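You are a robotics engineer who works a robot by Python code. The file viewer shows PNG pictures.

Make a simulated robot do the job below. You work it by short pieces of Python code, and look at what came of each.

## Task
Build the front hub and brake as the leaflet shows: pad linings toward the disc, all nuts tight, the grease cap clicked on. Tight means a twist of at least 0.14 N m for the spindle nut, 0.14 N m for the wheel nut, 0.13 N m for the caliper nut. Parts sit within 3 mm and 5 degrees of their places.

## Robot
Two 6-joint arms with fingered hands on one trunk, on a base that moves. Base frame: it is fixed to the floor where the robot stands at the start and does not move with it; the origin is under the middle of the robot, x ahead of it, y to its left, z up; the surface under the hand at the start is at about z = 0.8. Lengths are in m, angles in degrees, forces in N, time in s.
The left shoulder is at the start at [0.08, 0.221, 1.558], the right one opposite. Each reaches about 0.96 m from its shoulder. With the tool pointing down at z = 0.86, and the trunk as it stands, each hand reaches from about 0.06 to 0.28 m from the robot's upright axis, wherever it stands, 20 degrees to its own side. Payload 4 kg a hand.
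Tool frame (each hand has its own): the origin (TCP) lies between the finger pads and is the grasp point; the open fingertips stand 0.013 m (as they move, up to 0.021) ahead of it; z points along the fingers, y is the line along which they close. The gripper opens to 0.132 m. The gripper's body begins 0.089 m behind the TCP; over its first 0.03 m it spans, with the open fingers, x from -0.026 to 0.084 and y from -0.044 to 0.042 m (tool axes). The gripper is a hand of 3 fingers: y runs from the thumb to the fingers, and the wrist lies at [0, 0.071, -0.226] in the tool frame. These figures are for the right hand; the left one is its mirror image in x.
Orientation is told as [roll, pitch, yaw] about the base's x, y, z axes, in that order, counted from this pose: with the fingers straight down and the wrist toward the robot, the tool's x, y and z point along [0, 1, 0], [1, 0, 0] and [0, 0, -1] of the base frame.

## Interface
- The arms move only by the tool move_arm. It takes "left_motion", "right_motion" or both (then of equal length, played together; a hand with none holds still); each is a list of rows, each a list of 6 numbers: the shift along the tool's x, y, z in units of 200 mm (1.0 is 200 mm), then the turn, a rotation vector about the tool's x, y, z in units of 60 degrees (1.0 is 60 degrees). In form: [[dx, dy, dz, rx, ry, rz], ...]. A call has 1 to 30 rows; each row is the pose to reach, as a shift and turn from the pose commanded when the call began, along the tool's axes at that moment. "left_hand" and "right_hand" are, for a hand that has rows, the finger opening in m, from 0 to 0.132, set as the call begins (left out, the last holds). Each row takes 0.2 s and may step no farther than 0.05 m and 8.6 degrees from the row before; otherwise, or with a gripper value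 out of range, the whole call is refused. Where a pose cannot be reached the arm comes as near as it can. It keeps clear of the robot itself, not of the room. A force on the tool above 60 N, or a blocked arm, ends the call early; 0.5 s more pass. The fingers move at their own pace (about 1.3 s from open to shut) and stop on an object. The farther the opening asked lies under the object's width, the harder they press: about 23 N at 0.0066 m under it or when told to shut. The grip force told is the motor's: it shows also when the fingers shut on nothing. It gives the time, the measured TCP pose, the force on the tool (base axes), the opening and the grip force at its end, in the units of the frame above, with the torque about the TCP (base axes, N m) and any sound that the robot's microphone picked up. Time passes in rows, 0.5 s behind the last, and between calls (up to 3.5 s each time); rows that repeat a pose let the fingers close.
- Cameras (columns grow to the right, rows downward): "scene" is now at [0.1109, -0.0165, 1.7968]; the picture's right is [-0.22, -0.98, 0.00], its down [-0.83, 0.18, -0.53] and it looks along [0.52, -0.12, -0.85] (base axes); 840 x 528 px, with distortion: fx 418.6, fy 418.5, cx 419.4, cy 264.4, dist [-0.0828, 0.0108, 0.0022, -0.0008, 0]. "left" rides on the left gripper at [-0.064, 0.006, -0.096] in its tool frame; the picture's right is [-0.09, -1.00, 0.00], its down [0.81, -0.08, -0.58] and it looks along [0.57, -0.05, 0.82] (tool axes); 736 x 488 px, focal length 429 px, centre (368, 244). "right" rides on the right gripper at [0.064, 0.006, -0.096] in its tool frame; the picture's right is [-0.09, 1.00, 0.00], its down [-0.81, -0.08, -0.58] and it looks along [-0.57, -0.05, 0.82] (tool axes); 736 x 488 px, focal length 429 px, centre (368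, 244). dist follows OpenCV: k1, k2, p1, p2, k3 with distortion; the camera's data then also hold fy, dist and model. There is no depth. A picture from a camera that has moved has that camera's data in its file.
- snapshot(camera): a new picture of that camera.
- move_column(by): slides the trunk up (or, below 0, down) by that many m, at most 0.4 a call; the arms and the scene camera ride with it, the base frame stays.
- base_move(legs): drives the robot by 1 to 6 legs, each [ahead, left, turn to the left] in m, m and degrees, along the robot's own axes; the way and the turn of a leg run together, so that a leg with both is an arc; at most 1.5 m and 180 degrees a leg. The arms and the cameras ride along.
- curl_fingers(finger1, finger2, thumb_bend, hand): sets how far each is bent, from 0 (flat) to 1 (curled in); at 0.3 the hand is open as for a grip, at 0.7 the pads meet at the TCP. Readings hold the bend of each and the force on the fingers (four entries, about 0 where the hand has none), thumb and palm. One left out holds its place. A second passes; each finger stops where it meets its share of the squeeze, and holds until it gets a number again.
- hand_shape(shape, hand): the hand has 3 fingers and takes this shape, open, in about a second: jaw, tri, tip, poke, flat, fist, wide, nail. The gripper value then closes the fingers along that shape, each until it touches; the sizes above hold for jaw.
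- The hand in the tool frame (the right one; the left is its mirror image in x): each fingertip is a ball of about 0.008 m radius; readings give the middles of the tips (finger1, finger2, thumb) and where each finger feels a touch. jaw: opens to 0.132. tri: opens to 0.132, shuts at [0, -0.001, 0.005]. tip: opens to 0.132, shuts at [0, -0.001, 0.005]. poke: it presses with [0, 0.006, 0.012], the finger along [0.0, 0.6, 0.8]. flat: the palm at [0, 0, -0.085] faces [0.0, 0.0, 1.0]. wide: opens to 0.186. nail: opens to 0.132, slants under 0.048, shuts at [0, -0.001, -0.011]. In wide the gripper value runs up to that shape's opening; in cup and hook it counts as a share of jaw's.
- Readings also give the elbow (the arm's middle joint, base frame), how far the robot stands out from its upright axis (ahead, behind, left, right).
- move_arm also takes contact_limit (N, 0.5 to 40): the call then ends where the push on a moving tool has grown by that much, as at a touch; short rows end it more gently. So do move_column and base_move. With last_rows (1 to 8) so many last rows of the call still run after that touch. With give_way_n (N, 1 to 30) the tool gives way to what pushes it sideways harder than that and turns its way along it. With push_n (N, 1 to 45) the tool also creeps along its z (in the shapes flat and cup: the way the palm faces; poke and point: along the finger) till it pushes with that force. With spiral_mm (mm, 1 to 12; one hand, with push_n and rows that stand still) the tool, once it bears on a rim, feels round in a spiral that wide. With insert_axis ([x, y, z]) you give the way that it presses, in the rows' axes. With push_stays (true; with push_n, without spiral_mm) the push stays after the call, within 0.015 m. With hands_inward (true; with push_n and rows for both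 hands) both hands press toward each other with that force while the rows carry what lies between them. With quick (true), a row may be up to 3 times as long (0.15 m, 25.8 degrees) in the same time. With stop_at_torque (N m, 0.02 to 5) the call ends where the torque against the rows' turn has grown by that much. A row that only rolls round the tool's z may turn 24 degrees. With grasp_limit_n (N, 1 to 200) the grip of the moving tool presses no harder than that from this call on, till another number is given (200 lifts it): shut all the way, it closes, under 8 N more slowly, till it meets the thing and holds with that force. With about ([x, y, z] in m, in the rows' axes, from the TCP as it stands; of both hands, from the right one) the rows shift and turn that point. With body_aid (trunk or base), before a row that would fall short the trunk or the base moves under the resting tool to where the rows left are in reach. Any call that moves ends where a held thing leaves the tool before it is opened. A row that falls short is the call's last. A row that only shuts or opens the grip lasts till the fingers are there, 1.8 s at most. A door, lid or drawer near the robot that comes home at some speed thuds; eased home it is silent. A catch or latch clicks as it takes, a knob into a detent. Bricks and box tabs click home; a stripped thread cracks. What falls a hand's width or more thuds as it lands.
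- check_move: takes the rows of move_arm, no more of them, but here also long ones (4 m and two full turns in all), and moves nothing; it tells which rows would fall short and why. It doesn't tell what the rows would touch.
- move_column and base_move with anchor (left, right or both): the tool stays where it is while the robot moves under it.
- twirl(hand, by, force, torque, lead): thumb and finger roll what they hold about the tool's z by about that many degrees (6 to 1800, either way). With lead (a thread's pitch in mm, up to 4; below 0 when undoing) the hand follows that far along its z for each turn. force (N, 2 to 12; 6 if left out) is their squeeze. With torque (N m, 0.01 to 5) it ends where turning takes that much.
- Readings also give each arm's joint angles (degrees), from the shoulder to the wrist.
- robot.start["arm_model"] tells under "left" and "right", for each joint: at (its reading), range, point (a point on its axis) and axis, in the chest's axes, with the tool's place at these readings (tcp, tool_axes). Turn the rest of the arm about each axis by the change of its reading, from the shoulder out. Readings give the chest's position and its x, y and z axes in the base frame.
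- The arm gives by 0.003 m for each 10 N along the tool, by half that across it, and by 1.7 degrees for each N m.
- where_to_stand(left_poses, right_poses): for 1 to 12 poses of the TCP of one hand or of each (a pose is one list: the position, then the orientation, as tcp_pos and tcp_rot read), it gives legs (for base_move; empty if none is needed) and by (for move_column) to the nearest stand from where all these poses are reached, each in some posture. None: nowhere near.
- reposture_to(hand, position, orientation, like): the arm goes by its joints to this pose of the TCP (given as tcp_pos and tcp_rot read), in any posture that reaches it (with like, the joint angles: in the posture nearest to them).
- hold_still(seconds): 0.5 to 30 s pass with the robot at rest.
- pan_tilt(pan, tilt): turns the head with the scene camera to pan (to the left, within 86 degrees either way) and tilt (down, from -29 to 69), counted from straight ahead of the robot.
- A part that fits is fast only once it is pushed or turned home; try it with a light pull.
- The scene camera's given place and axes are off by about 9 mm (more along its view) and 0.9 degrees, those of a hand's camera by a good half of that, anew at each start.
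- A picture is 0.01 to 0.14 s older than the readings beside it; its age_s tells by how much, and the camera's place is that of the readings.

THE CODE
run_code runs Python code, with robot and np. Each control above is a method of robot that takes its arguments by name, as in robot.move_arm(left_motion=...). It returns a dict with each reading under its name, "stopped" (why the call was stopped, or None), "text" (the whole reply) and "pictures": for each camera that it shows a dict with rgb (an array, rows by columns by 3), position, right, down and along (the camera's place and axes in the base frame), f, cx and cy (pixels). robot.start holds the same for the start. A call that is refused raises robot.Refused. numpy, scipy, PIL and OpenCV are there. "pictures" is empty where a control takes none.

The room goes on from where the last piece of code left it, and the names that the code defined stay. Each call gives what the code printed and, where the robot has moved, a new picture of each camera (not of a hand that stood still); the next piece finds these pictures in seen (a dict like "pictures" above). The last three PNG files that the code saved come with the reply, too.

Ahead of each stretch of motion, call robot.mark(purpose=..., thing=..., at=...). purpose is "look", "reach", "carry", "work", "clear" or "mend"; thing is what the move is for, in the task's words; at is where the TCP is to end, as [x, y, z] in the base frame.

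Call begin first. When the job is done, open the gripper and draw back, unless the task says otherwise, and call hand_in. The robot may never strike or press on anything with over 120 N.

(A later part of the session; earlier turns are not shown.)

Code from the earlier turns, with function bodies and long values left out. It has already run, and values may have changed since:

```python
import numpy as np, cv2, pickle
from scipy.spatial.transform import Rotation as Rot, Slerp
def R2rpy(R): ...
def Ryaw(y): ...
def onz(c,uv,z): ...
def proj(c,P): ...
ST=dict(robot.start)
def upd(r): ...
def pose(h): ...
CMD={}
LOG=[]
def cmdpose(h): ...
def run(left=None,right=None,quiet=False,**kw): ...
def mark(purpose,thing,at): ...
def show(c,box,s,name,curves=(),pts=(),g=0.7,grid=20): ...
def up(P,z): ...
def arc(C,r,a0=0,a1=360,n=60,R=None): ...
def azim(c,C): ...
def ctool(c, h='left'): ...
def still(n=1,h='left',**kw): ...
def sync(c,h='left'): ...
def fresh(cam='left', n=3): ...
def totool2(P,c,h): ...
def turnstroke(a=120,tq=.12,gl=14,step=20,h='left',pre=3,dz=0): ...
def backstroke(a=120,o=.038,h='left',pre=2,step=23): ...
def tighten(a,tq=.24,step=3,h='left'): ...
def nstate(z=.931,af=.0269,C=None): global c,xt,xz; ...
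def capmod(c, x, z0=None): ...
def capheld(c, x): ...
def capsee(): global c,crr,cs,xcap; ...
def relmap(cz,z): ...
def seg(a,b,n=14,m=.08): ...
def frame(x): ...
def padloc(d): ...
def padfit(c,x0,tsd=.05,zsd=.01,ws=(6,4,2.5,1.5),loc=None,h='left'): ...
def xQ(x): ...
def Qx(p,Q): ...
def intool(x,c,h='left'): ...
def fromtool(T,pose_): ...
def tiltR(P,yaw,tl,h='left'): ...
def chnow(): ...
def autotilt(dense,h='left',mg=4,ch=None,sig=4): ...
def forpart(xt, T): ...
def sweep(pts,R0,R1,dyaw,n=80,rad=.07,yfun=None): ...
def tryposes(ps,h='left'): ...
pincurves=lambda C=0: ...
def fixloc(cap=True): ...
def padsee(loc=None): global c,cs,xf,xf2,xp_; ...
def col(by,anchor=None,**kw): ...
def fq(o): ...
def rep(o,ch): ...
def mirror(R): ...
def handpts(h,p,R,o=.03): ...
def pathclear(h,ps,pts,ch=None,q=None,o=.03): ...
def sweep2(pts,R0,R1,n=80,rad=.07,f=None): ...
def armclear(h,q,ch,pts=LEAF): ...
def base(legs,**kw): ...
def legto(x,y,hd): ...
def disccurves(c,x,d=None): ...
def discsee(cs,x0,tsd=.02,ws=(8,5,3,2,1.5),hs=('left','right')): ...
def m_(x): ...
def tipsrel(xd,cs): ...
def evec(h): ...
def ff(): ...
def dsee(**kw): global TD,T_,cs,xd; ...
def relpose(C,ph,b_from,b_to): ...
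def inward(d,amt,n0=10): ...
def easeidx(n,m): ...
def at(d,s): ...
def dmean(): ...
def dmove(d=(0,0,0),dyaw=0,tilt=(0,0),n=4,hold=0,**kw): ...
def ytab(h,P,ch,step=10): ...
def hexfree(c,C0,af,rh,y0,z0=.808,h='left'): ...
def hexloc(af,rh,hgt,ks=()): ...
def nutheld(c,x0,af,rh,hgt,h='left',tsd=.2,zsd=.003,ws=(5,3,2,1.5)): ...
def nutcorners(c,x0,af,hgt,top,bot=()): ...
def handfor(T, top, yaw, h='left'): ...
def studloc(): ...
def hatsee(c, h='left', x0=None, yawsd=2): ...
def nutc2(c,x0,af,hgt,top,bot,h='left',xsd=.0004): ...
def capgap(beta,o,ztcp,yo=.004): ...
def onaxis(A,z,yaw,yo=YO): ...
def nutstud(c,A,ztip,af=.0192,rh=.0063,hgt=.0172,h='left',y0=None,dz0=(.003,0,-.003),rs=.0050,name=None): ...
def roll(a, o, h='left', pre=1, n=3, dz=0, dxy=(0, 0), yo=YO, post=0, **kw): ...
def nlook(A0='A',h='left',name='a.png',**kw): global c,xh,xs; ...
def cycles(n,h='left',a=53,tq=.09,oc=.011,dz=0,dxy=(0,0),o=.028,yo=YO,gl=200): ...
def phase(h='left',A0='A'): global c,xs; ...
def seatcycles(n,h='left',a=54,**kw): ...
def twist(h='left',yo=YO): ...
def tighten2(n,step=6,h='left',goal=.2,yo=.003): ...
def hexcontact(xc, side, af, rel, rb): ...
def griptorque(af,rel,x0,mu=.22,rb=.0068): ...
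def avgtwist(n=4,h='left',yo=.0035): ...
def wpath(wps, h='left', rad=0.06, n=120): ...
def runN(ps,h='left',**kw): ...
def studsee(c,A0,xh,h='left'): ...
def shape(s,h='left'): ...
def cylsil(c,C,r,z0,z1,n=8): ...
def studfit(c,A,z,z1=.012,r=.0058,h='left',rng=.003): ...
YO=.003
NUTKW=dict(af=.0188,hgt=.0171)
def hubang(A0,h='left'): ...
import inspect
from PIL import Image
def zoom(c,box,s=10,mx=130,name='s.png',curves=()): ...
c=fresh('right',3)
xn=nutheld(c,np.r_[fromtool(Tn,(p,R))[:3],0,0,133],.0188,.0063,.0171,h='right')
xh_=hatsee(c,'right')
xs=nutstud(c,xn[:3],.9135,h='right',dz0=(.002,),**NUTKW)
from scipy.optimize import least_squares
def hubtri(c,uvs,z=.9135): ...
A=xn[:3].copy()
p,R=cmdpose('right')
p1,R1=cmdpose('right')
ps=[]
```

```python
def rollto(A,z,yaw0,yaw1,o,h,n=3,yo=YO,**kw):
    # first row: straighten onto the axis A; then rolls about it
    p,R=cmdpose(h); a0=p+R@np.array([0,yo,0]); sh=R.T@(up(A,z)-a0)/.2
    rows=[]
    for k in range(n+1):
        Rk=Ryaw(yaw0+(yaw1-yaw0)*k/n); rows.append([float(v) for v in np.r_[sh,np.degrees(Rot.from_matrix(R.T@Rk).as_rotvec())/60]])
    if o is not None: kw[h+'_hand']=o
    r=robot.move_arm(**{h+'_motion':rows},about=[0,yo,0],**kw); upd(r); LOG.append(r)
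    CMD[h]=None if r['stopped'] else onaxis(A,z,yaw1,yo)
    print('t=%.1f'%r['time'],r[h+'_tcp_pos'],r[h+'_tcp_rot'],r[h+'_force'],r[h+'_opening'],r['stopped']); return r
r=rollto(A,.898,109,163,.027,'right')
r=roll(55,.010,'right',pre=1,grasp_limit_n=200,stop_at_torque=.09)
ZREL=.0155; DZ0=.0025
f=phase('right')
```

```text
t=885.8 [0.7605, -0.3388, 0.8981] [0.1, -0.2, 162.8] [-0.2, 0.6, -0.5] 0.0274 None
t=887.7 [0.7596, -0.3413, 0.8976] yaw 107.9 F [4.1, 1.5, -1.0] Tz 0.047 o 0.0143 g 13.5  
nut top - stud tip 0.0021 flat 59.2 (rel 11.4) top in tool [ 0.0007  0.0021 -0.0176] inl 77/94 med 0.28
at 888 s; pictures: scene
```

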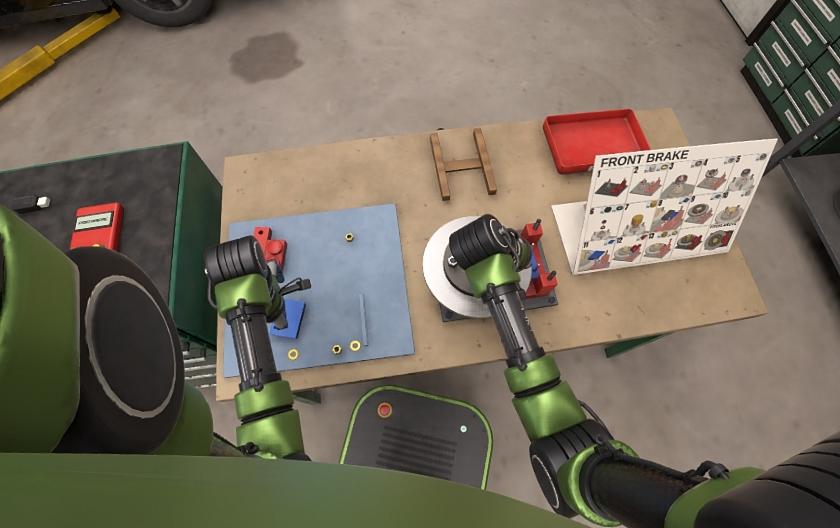

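```python
def bxy(d,h): return tuple((cmdpose(h)[1].T@np.r_[d[:2],0])[:2])
rad_in=np.array([.82,.57]); tan_ccw=np.array([.57,-.82])
r=cycles(2,'right',a=55,oc=.010,dz=.00017,o=.027,dxy=bxy(rad_in*.0007+tan_ccw*.001,'right'))
r=cycles(2,'right',a=55,oc=.010,dz=.00017,o=.027,dxy=bxy(tan_ccw*.001,'right'))
f=phase('right'); hubang('C','right')
Image.fromarray(c['rgb']).save('r.png')
```

```text
t=889.3 [0.7631, -0.3397, 0.8966] yaw 162.9 F [-0.8, 0.8, -0.5] Tz 0.022 o 0.0271 g 0.0  
t=891.4 [0.7596, -0.3414, 0.8991] yaw 107.8 F [3.4, 1.8, 0.0] Tz -0.025 o 0.0126 g 12.5  
t=894.5 [0.761, -0.3401, 0.8986] yaw 163.2 F [0.4, 0.5, 0.4] Tz -0.038 o 0.0264 g 0.1  
t=896.4 [0.7599, -0.3418, 0.8982] yaw 107.8 F [5.0, 2.1, -0.7] Tz 0.012 o 0.0132 g 13.0  
t=897.8 [0.7629, -0.3411, 0.8976] yaw 163.1 F [0.1, 0.1, -0.4] Tz 0.010 o 0.0265 g 0.1  
t=899.9 [0.7594, -0.3425, 0.8973] yaw 107.7 F [1.8, 2.5, -0.1] Tz 0.040 o 0.0147 g 12.3  
t=901.9 [0.761, -0.3406, 0.8985] yaw 163.0 F [0.3, 0.3, -1.0] Tz 0.041 o 0.0268 g 0.0  
t=903.9 [0.7592, -0.3441, 0.8971] yaw 107.9 F [-0.8, 3.2, -0.3] Tz -0.009 o 0.0144 g 16.1  
nut top - stud tip 0.0009 flat 17.7 (rel 29.9) top in tool [ 0.0001  0.0039 -0.0164] inl 80/99 med 0.26
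hat [ 0.806  -0.3079  0.8904] inl 40/69 med 0.47
  stud at r 0.0568, hub turned by -4.0
at 904 s; pictures: scene, r.png
```

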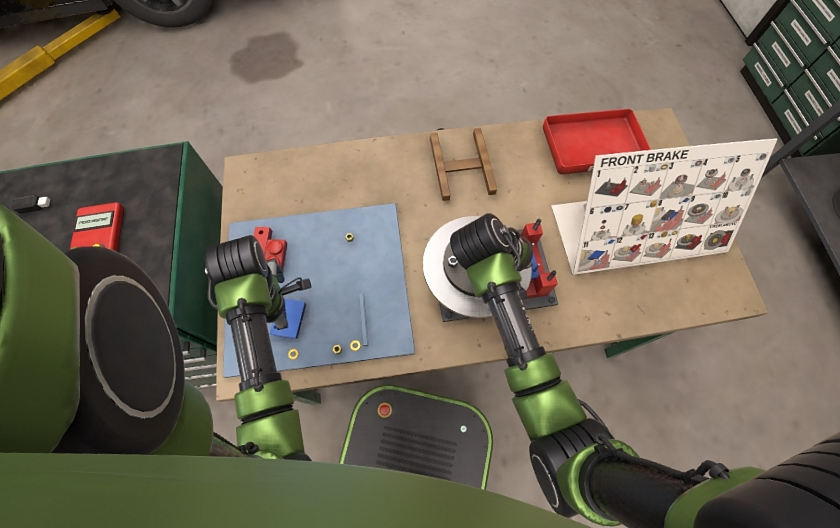

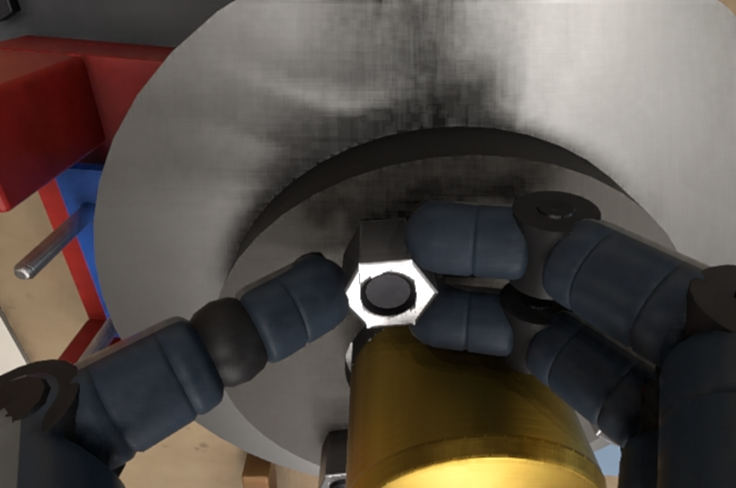

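```python
print(xs[:2])
r=cycles(3,'right',a=55,oc=.010,dz=.00017,o=.027,dxy=bxy(rad_in*.0003+tan_ccw*.0008,'right'))
if not r['stopped']: r=cycles(3,'right',a=55,oc=.010,dz=.00017,o=.027,dxy=bxy(tan_ccw*.0007,'right'))
DZ0=-.0005; ZREL=.0165
f=phase('right'); hubang('C','right'); print(xs[:2])
Image.fromarray(c['rgb']).save('r.png')
```

```text
[ 0.7589 -0.3395]
t=906.1 [0.7613, -0.3415, 0.8973] yaw 163.2 F [-0.1, 0.7, -0.6] Tz 0.013 o 0.0261 g 0.0  
t=908.1 [0.7574, -0.3436, 0.8966] yaw 108.3 F [-4.1, 2.2, 0.0] Tz 0.017 o 0.0146 g 17.2  
t=910.8 [0.7647, -0.3414, 0.8974] yaw 162.9 F [0.9, 1.0, 0.4] Tz -0.025 o 0.0276 g 0.0  
t=913.1 [0.7593, -0.3431, 0.8983] yaw 108.1 F [-2.4, 1.4, 0.6] Tz -0.007 o 0.0141 g 14.6  
t=915.4 [0.7632, -0.3425, 0.8976] yaw 163.1 F [0.8, 0.2, -0.5] Tz 0.022 o 0.0267 g 0.1  
t=917.7 [0.759, -0.3429, 0.8962] yaw 108.0 F [-1.3, 3.4, 0.0] Tz 0.039 o 0.0140 g 14.2  
t=919.9 [0.7631, -0.3405, 0.8973] yaw 162.7 F [0.0, -0.3, -0.4] Tz 0.009 o 0.0272 g 0.1  
t=922.1 [0.7596, -0.3439, 0.8975] yaw 108.0 F [-2.9, 2.8, -0.1] Tz 0.042 o 0.0134 g 13.8  
t=924.3 [0.7633, -0.3415, 0.8975] yaw 162.9 F [-0.1, -0.7, 0.1] Tz 0.017 o 0.0281 g 0.1  
t=926.6 [0.7586, -0.3437, 0.8971] yaw 108.0 F [-1.5, 2.1, -0.6] Tz 0.047 o 0.0134 g 14.3  
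t=928.8 [0.7633, -0.3419, 0.8959] yaw 163.0 F [-0.1, 0.8, 0.0] Tz -0.007 o 0.0268 g 0.1  
t=931.1 [0.7587, -0.3437, 0.8962] yaw 108.0 F [-3.5, 2.1, 1.0] Tz -0.011 o 0.0146 g 16.6  
nut top - stud tip -0.0006 flat 55.2 (rel 7.4) top in tool [-0.0018  0.0036 -0.0159] inl 73/87 med 0.37
hat [ 0.806  -0.3082  0.8912] inl 39/61 med 0.55
  stud at r 0.0563, hub turned by -3.3
[ 0.7596 -0.3402]
at 931 s; pictures: scene, r.png
```

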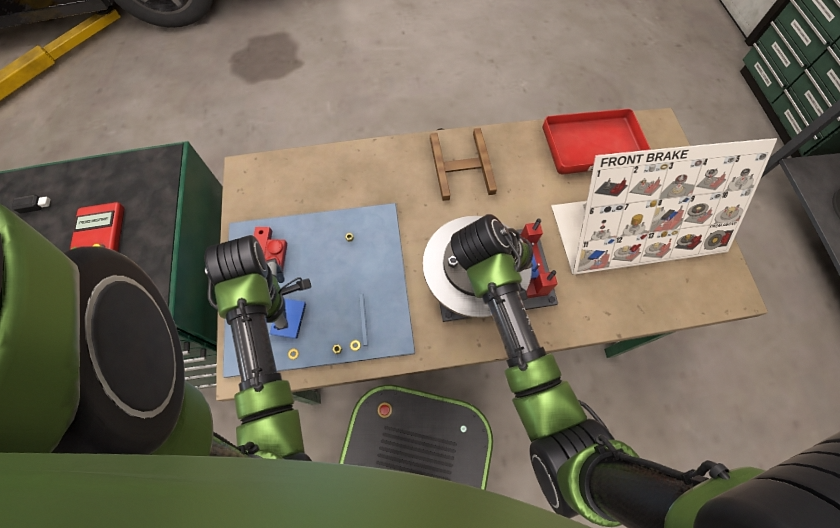

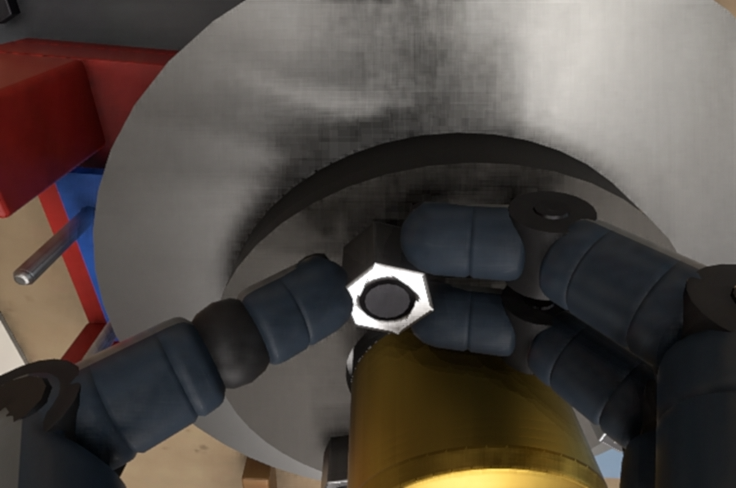

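```python
r=cycles(5,'right',a=55,oc=.010,dz=.0002,o=.027,dxy=bxy(tan_ccw*.0008,'right'))
if not r['stopped']: r=cycles(5,'right',a=55,oc=.010,dz=.0002,o=.027,dxy=bxy(tan_ccw*.0004,'right'))
DZ0=-.003; ZREL=.018
f=phase('right'); hubang('C','right'); print(xs[:2])
Image.fromarray(c['rgb']).save('r.png')
```

```text
t=933.3 [0.7638, -0.3433, 0.8969] yaw 163.0 F [-0.5, -0.5, -0.3] Tz -0.012 o 0.0270 g 0.1  
t=935.5 [0.7603, -0.3442, 0.8951] yaw 108.1 F [-3.2, 3.9, -0.7] Tz 0.033 o 0.0159 g 21.6  
t=938.3 [0.7628, -0.3436, 0.8967] yaw 163.1 F [-0.1, 0.4, -0.9] Tz 0.071 o 0.0268 g 0.1  
t=940.3 [0.7603, -0.3434, 0.8959] yaw 107.9 F [-2.1, 2.3, -0.4] Tz 0.005 o 0.0147 g 18.0  
t=942.4 [0.7633, -0.3419, 0.8966] yaw 163.3 F [0.6, -0.1, -0.4] Tz -0.010 o 0.0272 g 0.0  
t=944.4 [0.7602, -0.344, 0.897] yaw 107.9 F [-0.7, 3.6, 0.0] Tz -0.008 o 0.0145 g 16.1  
t=946.6 [0.7639, -0.3439, 0.8956] yaw 163.3 F [0.8, 0.2, 0.1] Tz 0.022 o 0.0263 g 0.0  
t=948.7 [0.761, -0.3451, 0.8946] yaw 108.1 F [-3.2, 2.4, -0.6] Tz 0.031 o 0.0145 g 17.6  
t=950.9 [0.7636, -0.3428, 0.896] yaw 162.9 F [0.3, -0.5, -0.4] Tz 0.038 o 0.0277 g 0.1  
t=952.9 [0.7601, -0.345, 0.8943] yaw 108.3 F [-4.4, 0.8, -0.2] Tz 0.024 o 0.0145 g 17.1  
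t=955.4 [0.7647, -0.3424, 0.8956] yaw 162.9 F [0.1, 0.5, 0.1] Tz -0.008 o 0.0266 g 0.1  
t=957.4 [0.7595, -0.345, 0.8951] yaw 108.2 F [-5.9, 0.7, 0.1] Tz 0.038 o 0.0139 g 14.9  
t=960.5 [0.7638, -0.3439, 0.8948] yaw 163.1 F [-0.2, -0.3, -0.7] Tz -0.031 o 0.0277 g 0.0  
t=962.6 [0.7596, -0.3436, 0.895] yaw 108.3 F [-2.0, 1.1, -0.4] Tz 0.014 o 0.0148 g 16.7  
t=964.8 [0.7648, -0.3434, 0.8942] yaw 162.8 F [-0.1, -0.5, -0.3] Tz 0.018 o 0.0274 g 0.0  
t=967.0 [0.7602, -0.3443, 0.8945] yaw 107.8 F [-3.5, 2.7, 0.4] Tz -0.010 o 0.0136 g 12.8  
t=969.4 [0.7646, -0.3433, 0.8955] yaw 163.3 F [0.2, 0.3, -0.6] Tz 0.001 o 0.0271 g 0.1  
t=971.4 [0.7601, -0.3434, 0.8934] yaw 107.9 F [-4.1, 2.7, 0.5] Tz -0.002 o 0.0128 g 12.5  
t=973.6 [0.7635, -0.3439, 0.895] yaw 163.2 F [-0.3, -0.8, 0.5] Tz -0.003 o 0.0270 g 0.0  
t=975.9 [0.759, -0.3436, 0.8932] yaw 108.1 F [-2.7, 1.6, 0.4] Tz 0.022 o 0.0136 g 13.5  
nut top - stud tip -0.0030 flat 55.4 (rel 7.4) top in tool [-0.0014  0.0038 -0.015 ] inl 64/82 med 0.32
hat [ 0.8065 -0.3077  0.8896] inl 39/61 med 0.45
  stud at r 0.0562, hub turned by -1.9
[ 0.761  -0.3407]
at 976 s; pictures: scene, r.png
```

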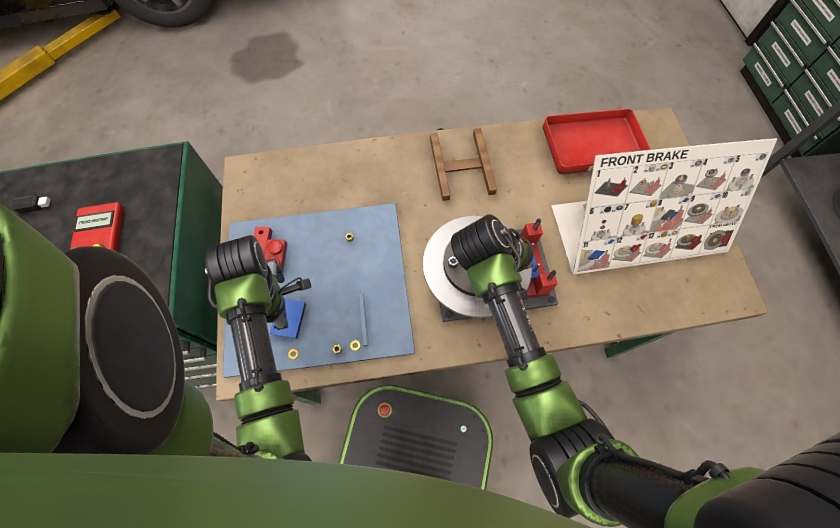

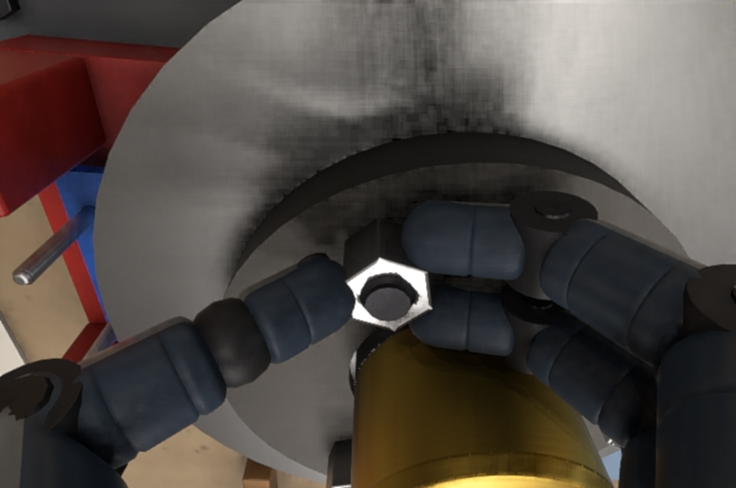

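```python
r=cycles(3,'right',a=55,oc=.010,dz=.0002,o=.027,dxy=bxy(-rad_in*.0004,'right'))
DZ0=-.004; ZREL=.019
if not r['stopped']: r=seatcycles(5,'right',a=55,oc=.010,dz=.0001,o=.027)
Image.fromarray(c['rgb']).save('r.png')
```

```text
t=978.1 [0.7628, -0.3432, 0.8946] yaw 163.1 F [-0.4, 0.2, 0.0] Tz 0.050 o 0.0271 g 0.0  
t=980.2 [0.7593, -0.3452, 0.8946] yaw 107.9 F [-1.8, 3.0, -0.1] Tz 0.027 o 0.0133 g 14.0  
t=982.4 [0.7633, -0.3444, 0.8938] yaw 162.8 F [-0.2, 0.1, 0.4] Tz -0.020 o 0.0270 g 0.0  
t=984.6 [0.7596, -0.3459, 0.8932] yaw 107.7 F [-2.1, 2.6, -0.2] Tz 0.025 o 0.0144 g 16.0  
t=986.6 [0.764, -0.3419, 0.8938] yaw 163.2 F [-0.2, -0.4, 0.5] Tz -0.002 o 0.0269 g 0.1  
t=988.7 [0.7617, -0.3445, 0.8929] yaw 107.5 F [3.1, 4.1, 0.3] Tz 0.027 o 0.0132 g 13.8  
nut top - stud tip -0.0037 flat 5.5 (rel 18.1) top in tool [ 0.0007  0.0036 -0.0153] inl 73/94 med 0.25
t=992.0 [0.7649, -0.3426, 0.8927] yaw 163.2 F [0.0, 0.2, 0.4] Tz 0.001 o 0.0270 g 0.0  
t=994.0 [0.7611, -0.3447, 0.8937] yaw 107.8 F [1.5, 2.2, 0.5] Tz 0.018 o 0.0142 g 16.0  
nut top - stud tip -0.0042 flat 8.5 (rel 21.0) top in tool [-0.0006  0.0035 -0.0148] inl 69/97 med 0.36
   nut lagged the hand by -2
t=996.2 [0.7643, -0.3434, 0.8936] yaw 163.0 F [-0.8, 0.2, -0.2] Tz -0.030 o 0.0271 g 0.1  
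t=998.2 [0.7607, -0.3447, 0.8928] yaw 108.0 F [-0.4, 2.6, 0.2] Tz -0.008 o 0.0145 g 18.6  
nut top - stud tip -0.0042 flat 10.5 (rel 23.0) top in tool [ 0.0003  0.0038 -0.0148] inl 60/91 med 0.47
   nut lagged the hand by -3
t=1002.6 [0.7637, -0.3432, 0.8947] yaw 163.0 F [0.8, -0.2, 0.4] Tz 0.000 o 0.0268 g 0.0  
t=1004.8 [0.7593, -0.3459, 0.8938] yaw 113.9 F [-2.3, -0.3, 1.7] Tz -0.139 o 0.0128 g 17.9 stopped in row 4 (right hand): the torque grew by the amount asked; th 
nut top - stud tip -0.0040 flat 56.6 (rel 2.9) top in tool [-0.0026  0.0034 -0.0149] inl 52/70 med 0.35
   nut lagged the hand by -19
at 1005 s; pictures: scene, right, r.png
```

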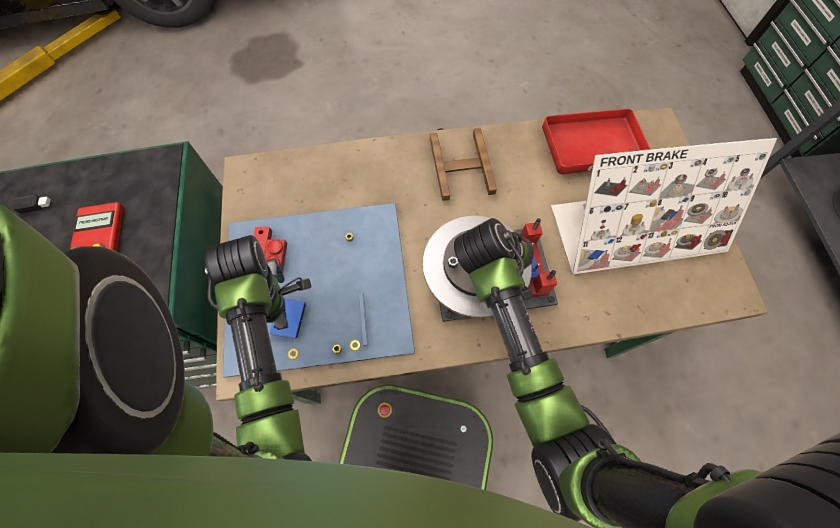

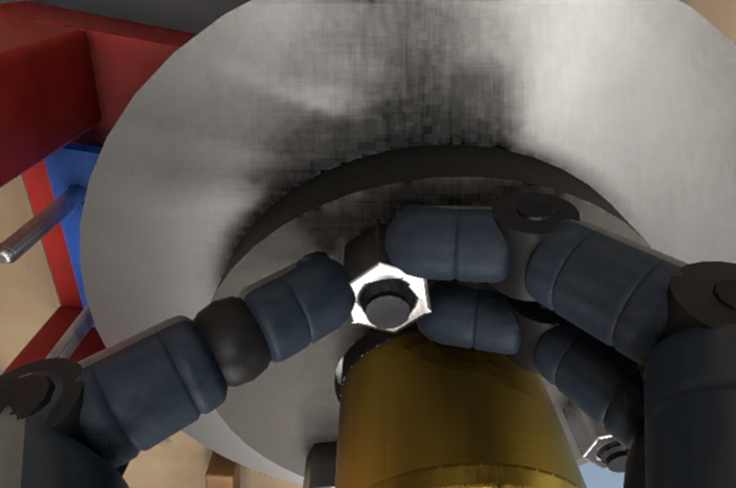

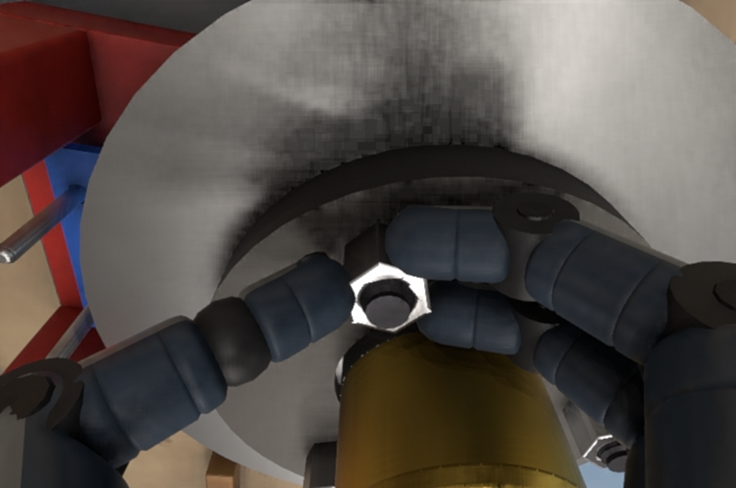

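```python
print(xs, ctool(c,'right')[0], ST.get('right_touch')); hubang('C','right')
sync(c,'right'); A=xs[:2].copy()
r=rollto(np.r_[A+tan_ccw*.0007,0],.8935,113.9,120,.027,'right',n=2)
f=phase('right')
```

```text
[ 0.7603 -0.3412 -0.004  56.6156] [ 0.7593 -0.3453  0.8947] [[0.0067, 0.006, -0.0056], [-0.007, 0.0122, -0.0029], [0.0013, -0.0063, -0.0139]]
hat [ 0.8058 -0.3076  0.8906] inl 38/53 med 0.34
  stud at r 0.0566, hub turned by -1.4
t=1006.0 [0.7641, -0.344, 0.8928] [0.2, -0.1, 120.6] [-0.3, 1.2, 0.0] 0.0277 None
nut top - stud tip -0.0043 flat 59.5 (rel -1.0) top in tool [-0.0002  0.0039 -0.0147] inl 57/102 med 0.50
at 1006 s; pictures: scene, right
```

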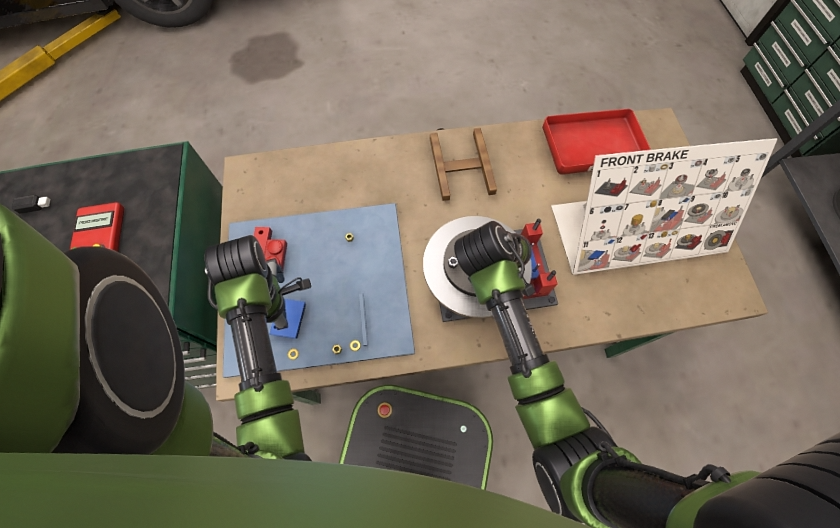

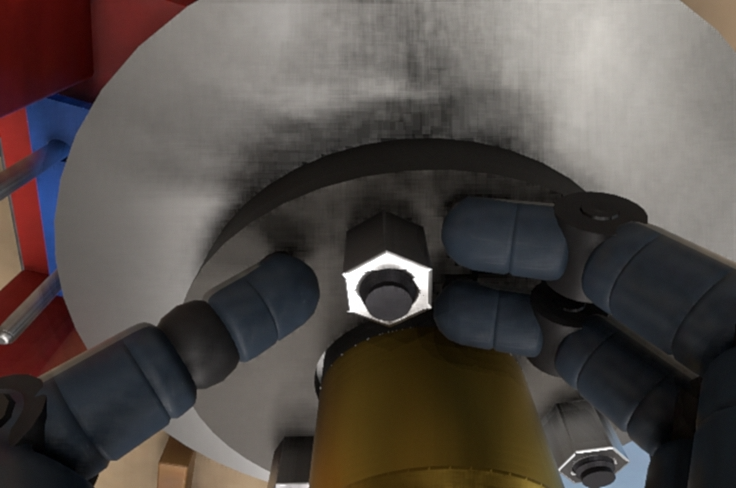

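```python
r=roll(0,.004,'right',pre=2,n=1); print(ST.get('right_touch'))
tighten2(3,step=5,h='right',goal=.22)
```

```text
t=1007.6 [0.7637, -0.3438, 0.8927] yaw 120.6 F [1.1, 2.5, -0.4] Tz 0.009 o 0.0117 g 17.9  
[[0.0068, 0.0117, -0.0052], [-0.0067, 0.0065, -0.0065], [-0.0003, -0.0069, -0.013]]
t=1008.6 [0.764, -0.3443, 0.8926] yaw 115.5 F [-0.5, 3.5, -0.5] Tz 0.003 o 0.0114 g 23.2  
nut top - stud tip -0.0043 flat 56.6 (rel 1.2) top in tool [-0.0006  0.0039 -0.0147] inl 52/87 med 0.46
   twist 0.003 [[0.0067, 0.0132, -0.0051], [-0.0067, 0.0066, -0.0054], [-0.0001, -0.0059, -0.014]]
t=1009.8 [0.7637, -0.3445, 0.8925] yaw 110.6 F [1.5, 2.4, 0.1] Tz 0.037 o 0.0113 g 22.9  
nut top - stud tip -0.0044 flat 52.0 (rel 1.5) top in tool [-0.0007  0.0038 -0.0146] inl 51/88 med 0.56
   twist 0.037 [[0.0069, 0.0117, -0.0056], [-0.0066, 0.0072, -0.0046], [0.0005, -0.0068, -0.0133]]
t=1010.8 [0.7626, -0.3446, 0.8911] yaw 105.6 F [3.2, 0.9, 0.3] Tz 0.100 o 0.0109 g 23.2  
nut top - stud tip -0.0043 flat 48.9 (rel 3.5) top in tool [-0.0007  0.0035 -0.0147] inl 53/88 med 0.46
   twist 0.100 [[0.0073, 0.0116, -0.0053], [-0.0086, 0.0096, -0.0067], [0.0003, -0.0067, -0.0125]]
at 1011 s; pictures: scene, right
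```

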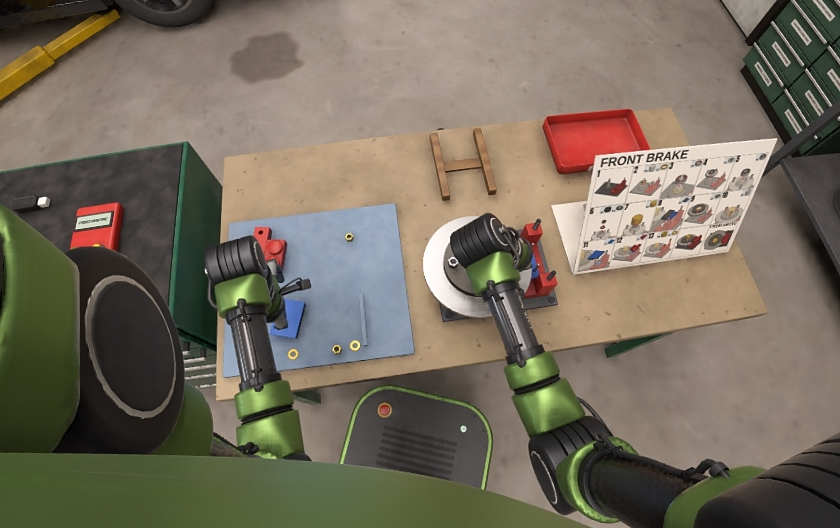

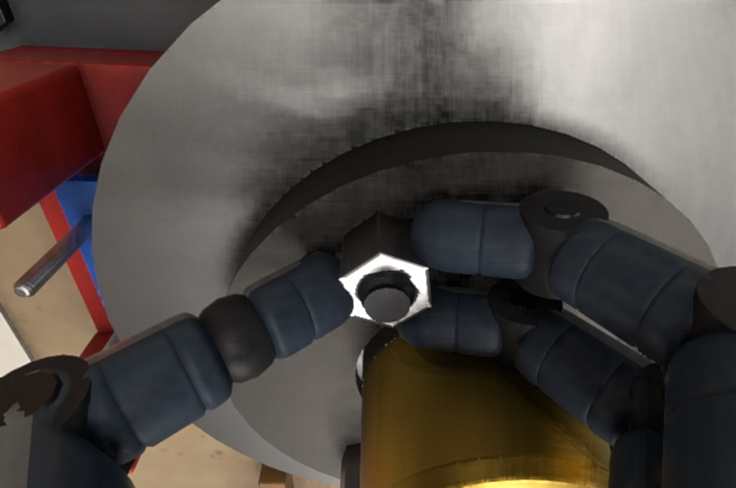

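```python
sync(c,'right'); A=xs[:2].copy()
r=rollto(np.r_[A+tan_ccw*.0005,0],.8932,105.6,163.5,.027,'right',n=3)
f=phase('right')
r=roll(0,.004,'right',pre=2,n=1); print(ST.get('right_touch'))
tighten2(5,step=5,h='right',goal=.22)
```

```text
t=1012.2 [0.7642, -0.3427, 0.8945] [0.5, -0.1, 163.6] [0.0, 0.8, 1.4] 0.0282 None
nut top - stud tip -0.0056 flat 15.4 (rel -28.3) top in tool [-0.0003  0.0027 -0.0134] inl 28/61 med 0.81
t=1013.8 [0.7636, -0.3433, 0.8929] yaw 163.5 F [-1.0, 2.2, 0.6] Tz 0.017 o 0.0140 g 23.0  
[[0.0073, 0.0115, -0.0062], [-0.007, 0.0098, -0.0046], [0.0009, -0.0062, -0.014]]
t=1015.0 [0.7639, -0.3432, 0.8934] yaw 158.7 F [-1.8, 2.5, 0.4] Tz 0.045 o 0.0130 g 22.9  
nut top - stud tip -0.0039 flat 48.2 (rel 9.6) top in tool [ 0.0012  0.0045 -0.015 ] inl 71/88 med 0.35
   twist 0.045 [[0.0072, 0.012, -0.0056], [-0.0077, 0.0089, -0.0046], [0.0009, -0.0052, -0.0141]]
t=1016.1 [0.7641, -0.3436, 0.8934] yaw 153.8 F [-3.1, 3.1, 0.3] Tz 0.084 o 0.0126 g 23.1  
nut top - stud tip -0.0039 flat 43.8 (rel 10.1) top in tool [ 0.0012  0.0047 -0.0151] inl 71/88 med 0.29
   twist 0.084 [[0.0072, 0.0125, -0.0066], [-0.0064, 0.009, -0.006], [0.0015, -0.0058, -0.0139]]
t=1016.9 [0.764, -0.3435, 0.8934] yaw 149.0 F [-1.4, 4.0, -0.5] Tz 0.098 o 0.0123 g 23.4  
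nut top - stud tip -0.0045 flat 40.4 (rel 11.7) top in tool [ 0.0006  0.004  -0.0145] inl 50/82 med 0.52
   twist 0.098 [[0.0081, 0.0117, -0.0065], [-0.0074, 0.0084, -0.0052], [0.001, -0.0053, -0.0128]]
t=1018.1 [0.7643, -0.3431, 0.8937] yaw 143.8 F [-0.3, 2.5, -1.0] Tz 0.096 o 0.0119 g 22.4  
nut top - stud tip -0.0034 flat 41.1 (rel 17.2) top in tool [ 0.0004  0.0022 -0.0156] inl 35/56 med 0.46
   twist 0.096 [[0.0084, 0.012, -0.006], [-0.0067, 0.0078, -0.0058], [0.0013, -0.006, -0.0135]]
t=1019.0 [0.7644, -0.3433, 0.8937] yaw 138.7 F [-0.9, 3.1, -0.2] Tz 0.125 o 0.0119 g 22.6  
nut top - stud tip -0.0020 flat 38.8 (rel 20.2) top in tool [ 0.0017  0.0029 -0.017 ] inl 37/61 med 0.52
   twist 0.125 [[0.0071, 0.0123, -0.0065], [-0.0064, 0.0083, -0.0044], [0.0016, -0.0059, -0.0122]]
at 1019 s; pictures: scene, right
```

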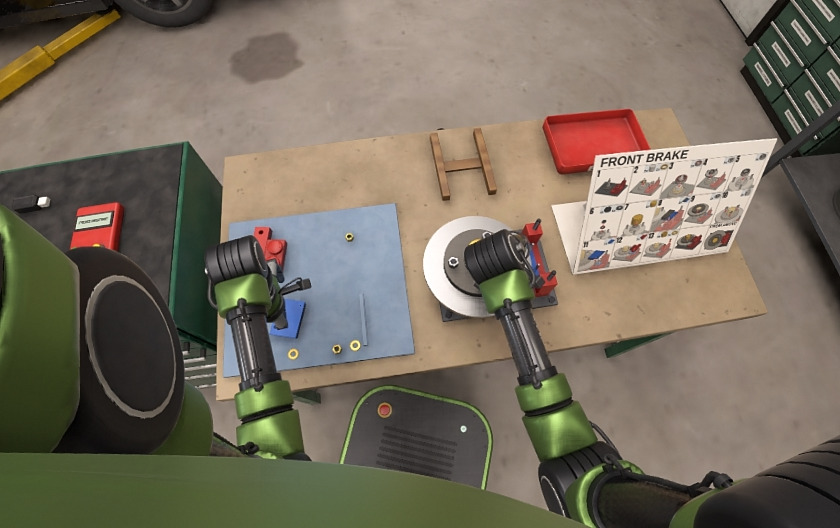

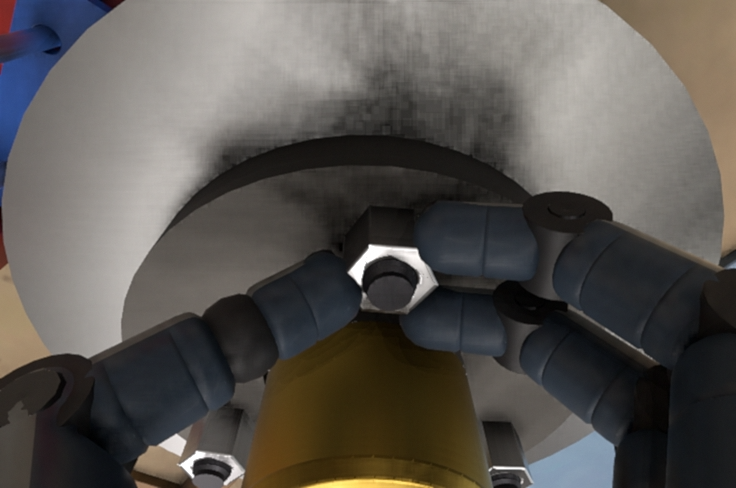

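```python
zoom(c,(170,440,260,488),8,mx=255,name='a.png'); zoom(c,(470,440,560,488),8,mx=255,name='b.png'); zoom(c,(335,235,445,325),7,mx=255,name='s.png')
```

```text
at 1019 s; pictures: a.png, b.png, s.png
```

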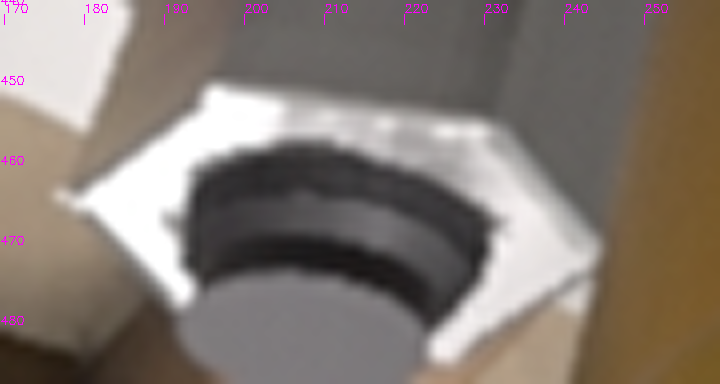

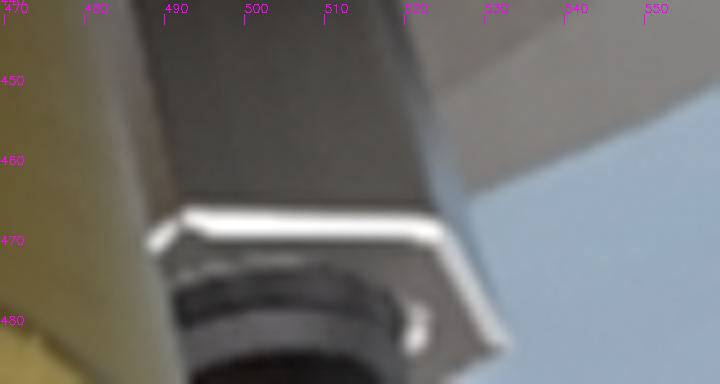

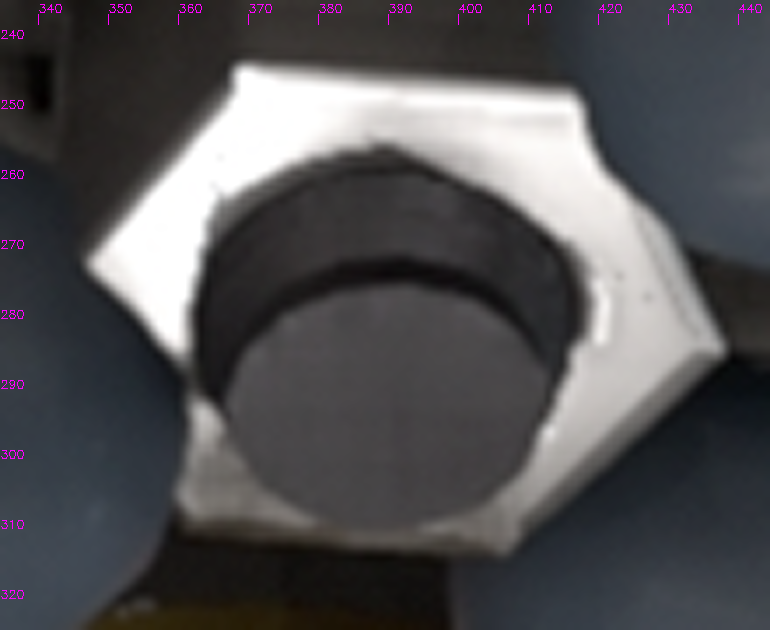

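```python
x3=hubtri(c,{'A':(508.5,496.5),'B':(207.5,482),'C':(389.7,293)})
A=np.ravel(onz(c,np.array([389.7,293]),.9135)); print(A, xs)
DZ0=-.0043
sync(c,'right')
r=rollto(np.r_[A[:2]+tan_ccw*.0005,0],.8932,138.7,161,.027,'right',n=2)
r=roll(0,.004,'right',pre=2,n=1); print(ST.get('right_touch'))
tighten2(4,step=5,h='right',goal=.22)
```

```text
[ 0.8023 -0.308   0.9139  0.2248] [-0.8 -0.6  0.3  1.2  0.3 -0.5  0.4]
[ 0.7586 -0.3423  0.9135] [ 0.7608 -0.3421 -0.002  38.7858]
t=1020.1 [0.7626, -0.3458, 0.8935] [0.4, 0.3, 161.0] [0.1, 0.0, -0.8] 0.0289 None
t=1022.0 [0.762, -0.3453, 0.8928] yaw 160.9 F [-2.3, 0.4, -0.4] Tz 0.019 o 0.0123 g 22.8  
[[0.0071, 0.0072, -0.0052], [-0.0061, 0.0124, -0.0042], [0.0003, -0.0073, -0.0134]]
t=1022.8 [0.7617, -0.3453, 0.8925] yaw 156.5 F [-1.9, -0.7, 0.4] Tz 0.166 o 0.0124 g 22.8  
nut top - stud tip -0.0055 flat 49.7 (rel 13.3) top in tool [-0.0031  0.0029 -0.0135] inl 39/56 med 0.27
   twist 0.166 [[0.0075, 0.0054, -0.0057], [-0.0072, 0.0121, -0.0047], [0.0002, -0.0073, -0.0139]]
t=1023.6 [0.7613, -0.3456, 0.8925] yaw 151.5 F [-1.4, -0.8, -0.2] Tz 0.196 o 0.0121 g 22.9  
nut top - stud tip -0.0071 flat 48.9 (rel 17.5) top in tool [-0.0033  0.003  -0.0119] inl 29/42 med 0.23
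   twist 0.196 [[0.0069, 0.0059, -0.0058], [-0.0074, 0.0118, -0.0042], [0.0001, -0.0068, -0.0137]]
t=1024.4 [0.7612, -0.3458, 0.8926] yaw 146.6 F [-3.9, -3.5, -0.9] Tz 0.205 o 0.0121 g 22.9  
nut top - stud tip -0.0069 flat 39.6 (rel 13.2) top in tool [-0.0035  0.0032 -0.0121] inl 25/39 med 0.32
   twist 0.205 [[0.0072, 0.0051, -0.0063], [-0.0067, 0.013, -0.0044], [0.0005, -0.0064, -0.0125]]
t=1025.3 [0.7606, -0.3457, 0.8925] yaw 141.2 F [-2.7, -3.3, -0.7] Tz 0.117 o 0.0119 g 22.4  
nut top - stud tip -0.0089 flat 58.0 (rel -23.0) top in tool [-0.0031  0.0034 -0.0101] inl 17/29 med 0.57
   twist 0.117 [[0.0075, 0.0053, -0.0064], [-0.0072, 0.0118, -0.0031], [0.0011, -0.007, -0.0135]]
at 1025 s; pictures: scene, right
```

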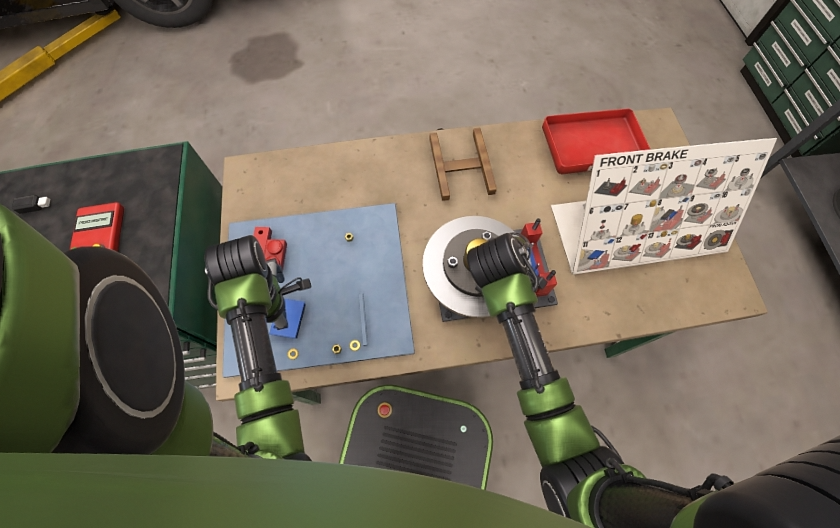

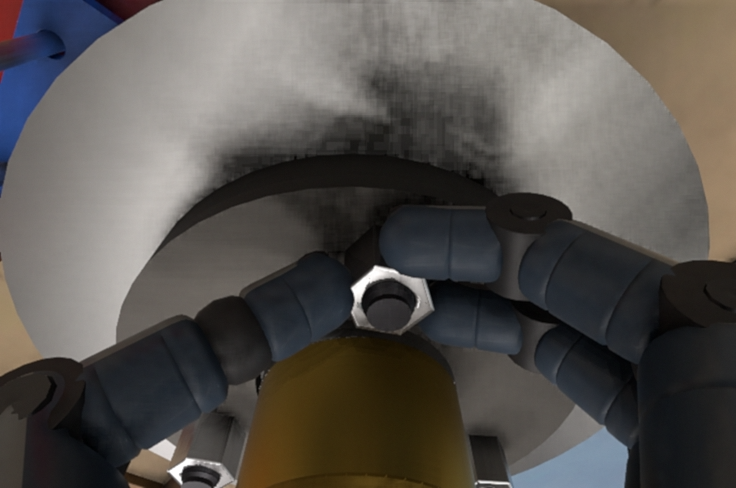

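```python
c=fresh('right',5); zoom(c,(335,245,445,345),7,mx=255,name='s.png')
p,R=ctool(c,'right')
```

```text
at 1025 s; pictures: s.png
```

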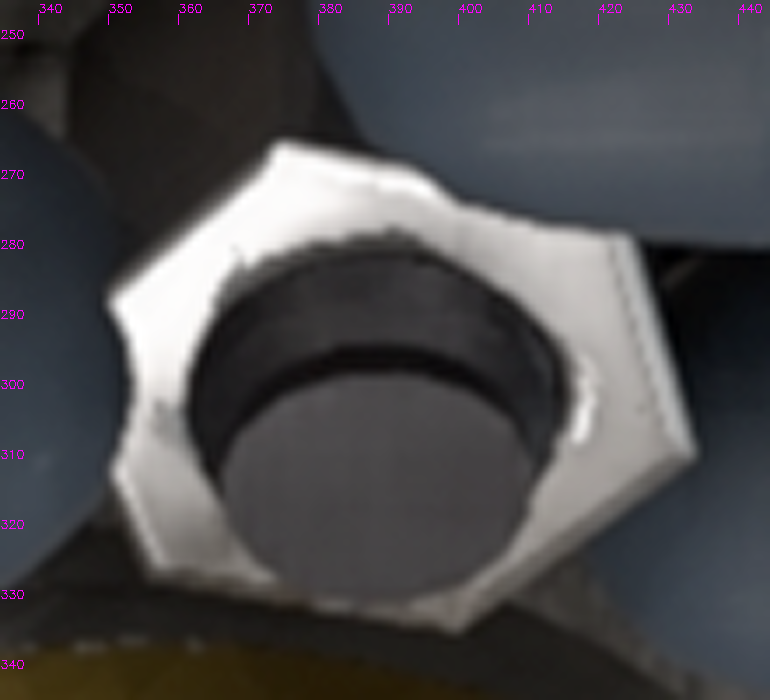

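```python
A=np.ravel(onz(c,np.array([388,315]),.9135)); print(A,totool2(A,c,'right'))
cor=np.array([np.ravel(onz(c,np.array(u,float),.9091)) for u in[(374.5,265.5),(433.5,310),(399.5,335),(356,327)]])
C0=(cor[0]+cor[2])/2; print(C0,[(round((np.degrees(np.arctan2(*(q-C0)[1::-1]))+30)%60,1),round(np.hypot(*(q-C0)[:2]),4)) for q in cor])
```

```text
[ 0.76   -0.3412  0.9135] [-0.0028  0.0036 -0.02  ]
[ 0.7601 -0.3409  0.9091] [(np.float64(31.8), np.float64(0.0111)), (np.float64(32.9), np.float64(0.011)), (np.float64(31.8), np.float64(0.0111)), (np.float64(32.3), np.float64(0.0109))]
at 1025 s; pictures: none, as the robot has not moved
```

```python
sync(c,'right')
r=rollto(np.r_[C0[:2]+tan_ccw*.0005,0],.8932,141.2,154,.027,'right',n=1)
r=roll(0,.004,'right',pre=2,n=1); print(ST.get('right_touch'))
for i in range(3):
    r=roll(5,None,'right',pre=0,n=2,post=1); t=twist('right',.003); print('twist %.3f'%t,ST.get('right_touch'))
    if t>.21: break
avgtwist(3,'right',.003)
```

```text
t=1027.0 [0.7637, -0.3439, 0.8936] [0.0, 0.3, 153.7] [-0.5, 0.1, 0.1] 0.0271 None
t=1029.6 [0.7632, -0.3437, 0.8925] yaw 153.7 F [-2.7, 0.5, 0.6] Tz -0.033 o 0.0122 g 22.7  
[[0.0071, 0.0099, -0.0051], [-0.0067, 0.01, -0.0051], [-0.0005, -0.0072, -0.013]]
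t=1030.4 [0.7632, -0.3442, 0.8925] yaw 149.6 F [-5.5, 0.9, 0.3] Tz 0.182 o 0.0121 g 22.9  
twist 0.184 [[0.0068, 0.0095, -0.0036], [-0.0076, 0.0104, -0.0048], [-0.0004, -0.0072, -0.013]]
t=1031.3 [0.763, -0.3455, 0.8936] yaw 144.3 F [-5.7, -1.6, 0.6] Tz 0.221 o 0.0121 g 23.5  
twist 0.226 [[0.0067, 0.0088, -0.005], [-0.0072, 0.0115, -0.004], [0.0015, -0.0072, -0.0125]]
[0.258 0.249 0.216] mean 0.241 [-6.26, -1.12, 0.22] [[0.0064, 0.009, -0.0053], [-0.0071, 0.0102, -0.0037], [0.001, -0.0072, -0.0134]]
at 1033 s; pictures: scene, right
```

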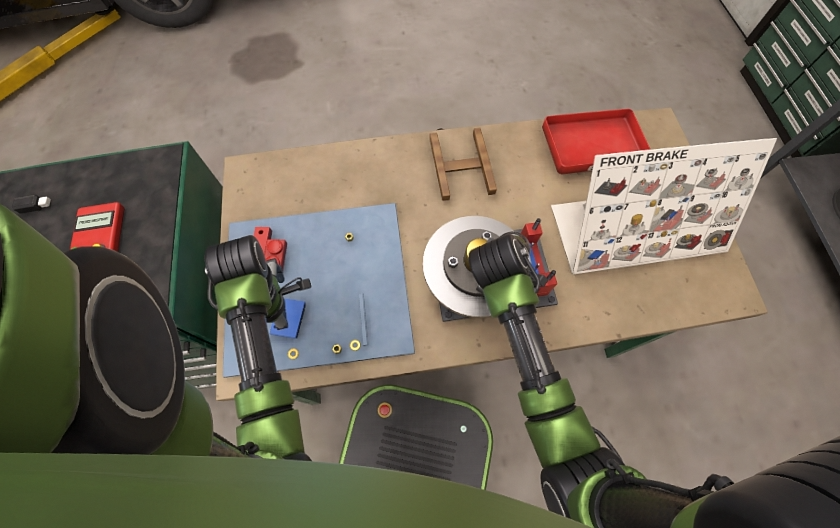

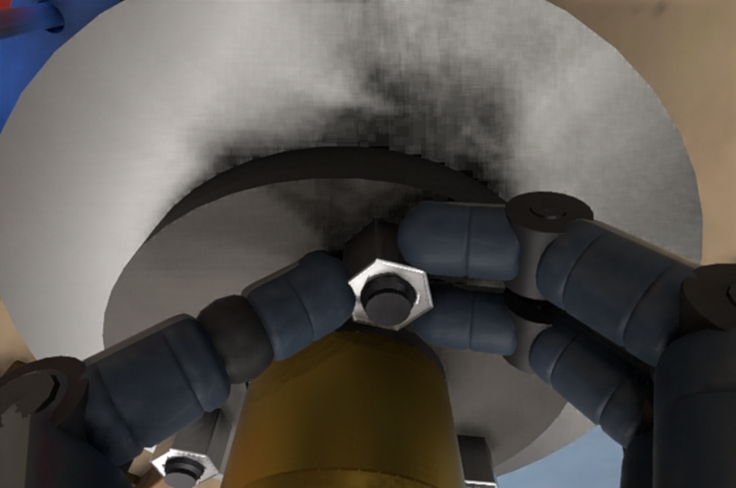

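```python
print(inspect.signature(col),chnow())
p,R=pose('right'); mark('clear','wheel nut',p+[0,0,.075])
r=still(2,h='right',right_hand=.027)
r=col(.075)
print(chnow(),pose('left')[0],pose('right')[0])
```

```text
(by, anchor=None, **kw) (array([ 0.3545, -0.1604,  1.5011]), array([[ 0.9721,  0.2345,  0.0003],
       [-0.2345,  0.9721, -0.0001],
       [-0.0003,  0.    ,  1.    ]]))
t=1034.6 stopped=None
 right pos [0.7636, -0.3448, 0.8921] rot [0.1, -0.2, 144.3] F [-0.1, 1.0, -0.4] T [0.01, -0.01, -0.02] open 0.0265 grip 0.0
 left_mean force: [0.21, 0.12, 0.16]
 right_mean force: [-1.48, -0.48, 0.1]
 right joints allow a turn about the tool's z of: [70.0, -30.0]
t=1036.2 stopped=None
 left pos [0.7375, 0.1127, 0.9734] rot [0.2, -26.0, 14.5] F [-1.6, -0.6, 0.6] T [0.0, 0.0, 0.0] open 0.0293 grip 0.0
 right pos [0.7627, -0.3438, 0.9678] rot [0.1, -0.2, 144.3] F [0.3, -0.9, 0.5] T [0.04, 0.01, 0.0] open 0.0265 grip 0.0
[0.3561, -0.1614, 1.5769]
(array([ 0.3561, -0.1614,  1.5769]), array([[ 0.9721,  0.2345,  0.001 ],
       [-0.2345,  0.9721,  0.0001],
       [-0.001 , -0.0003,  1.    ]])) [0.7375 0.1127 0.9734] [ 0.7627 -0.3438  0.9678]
at 1036 s; pictures: scene, right, left
```

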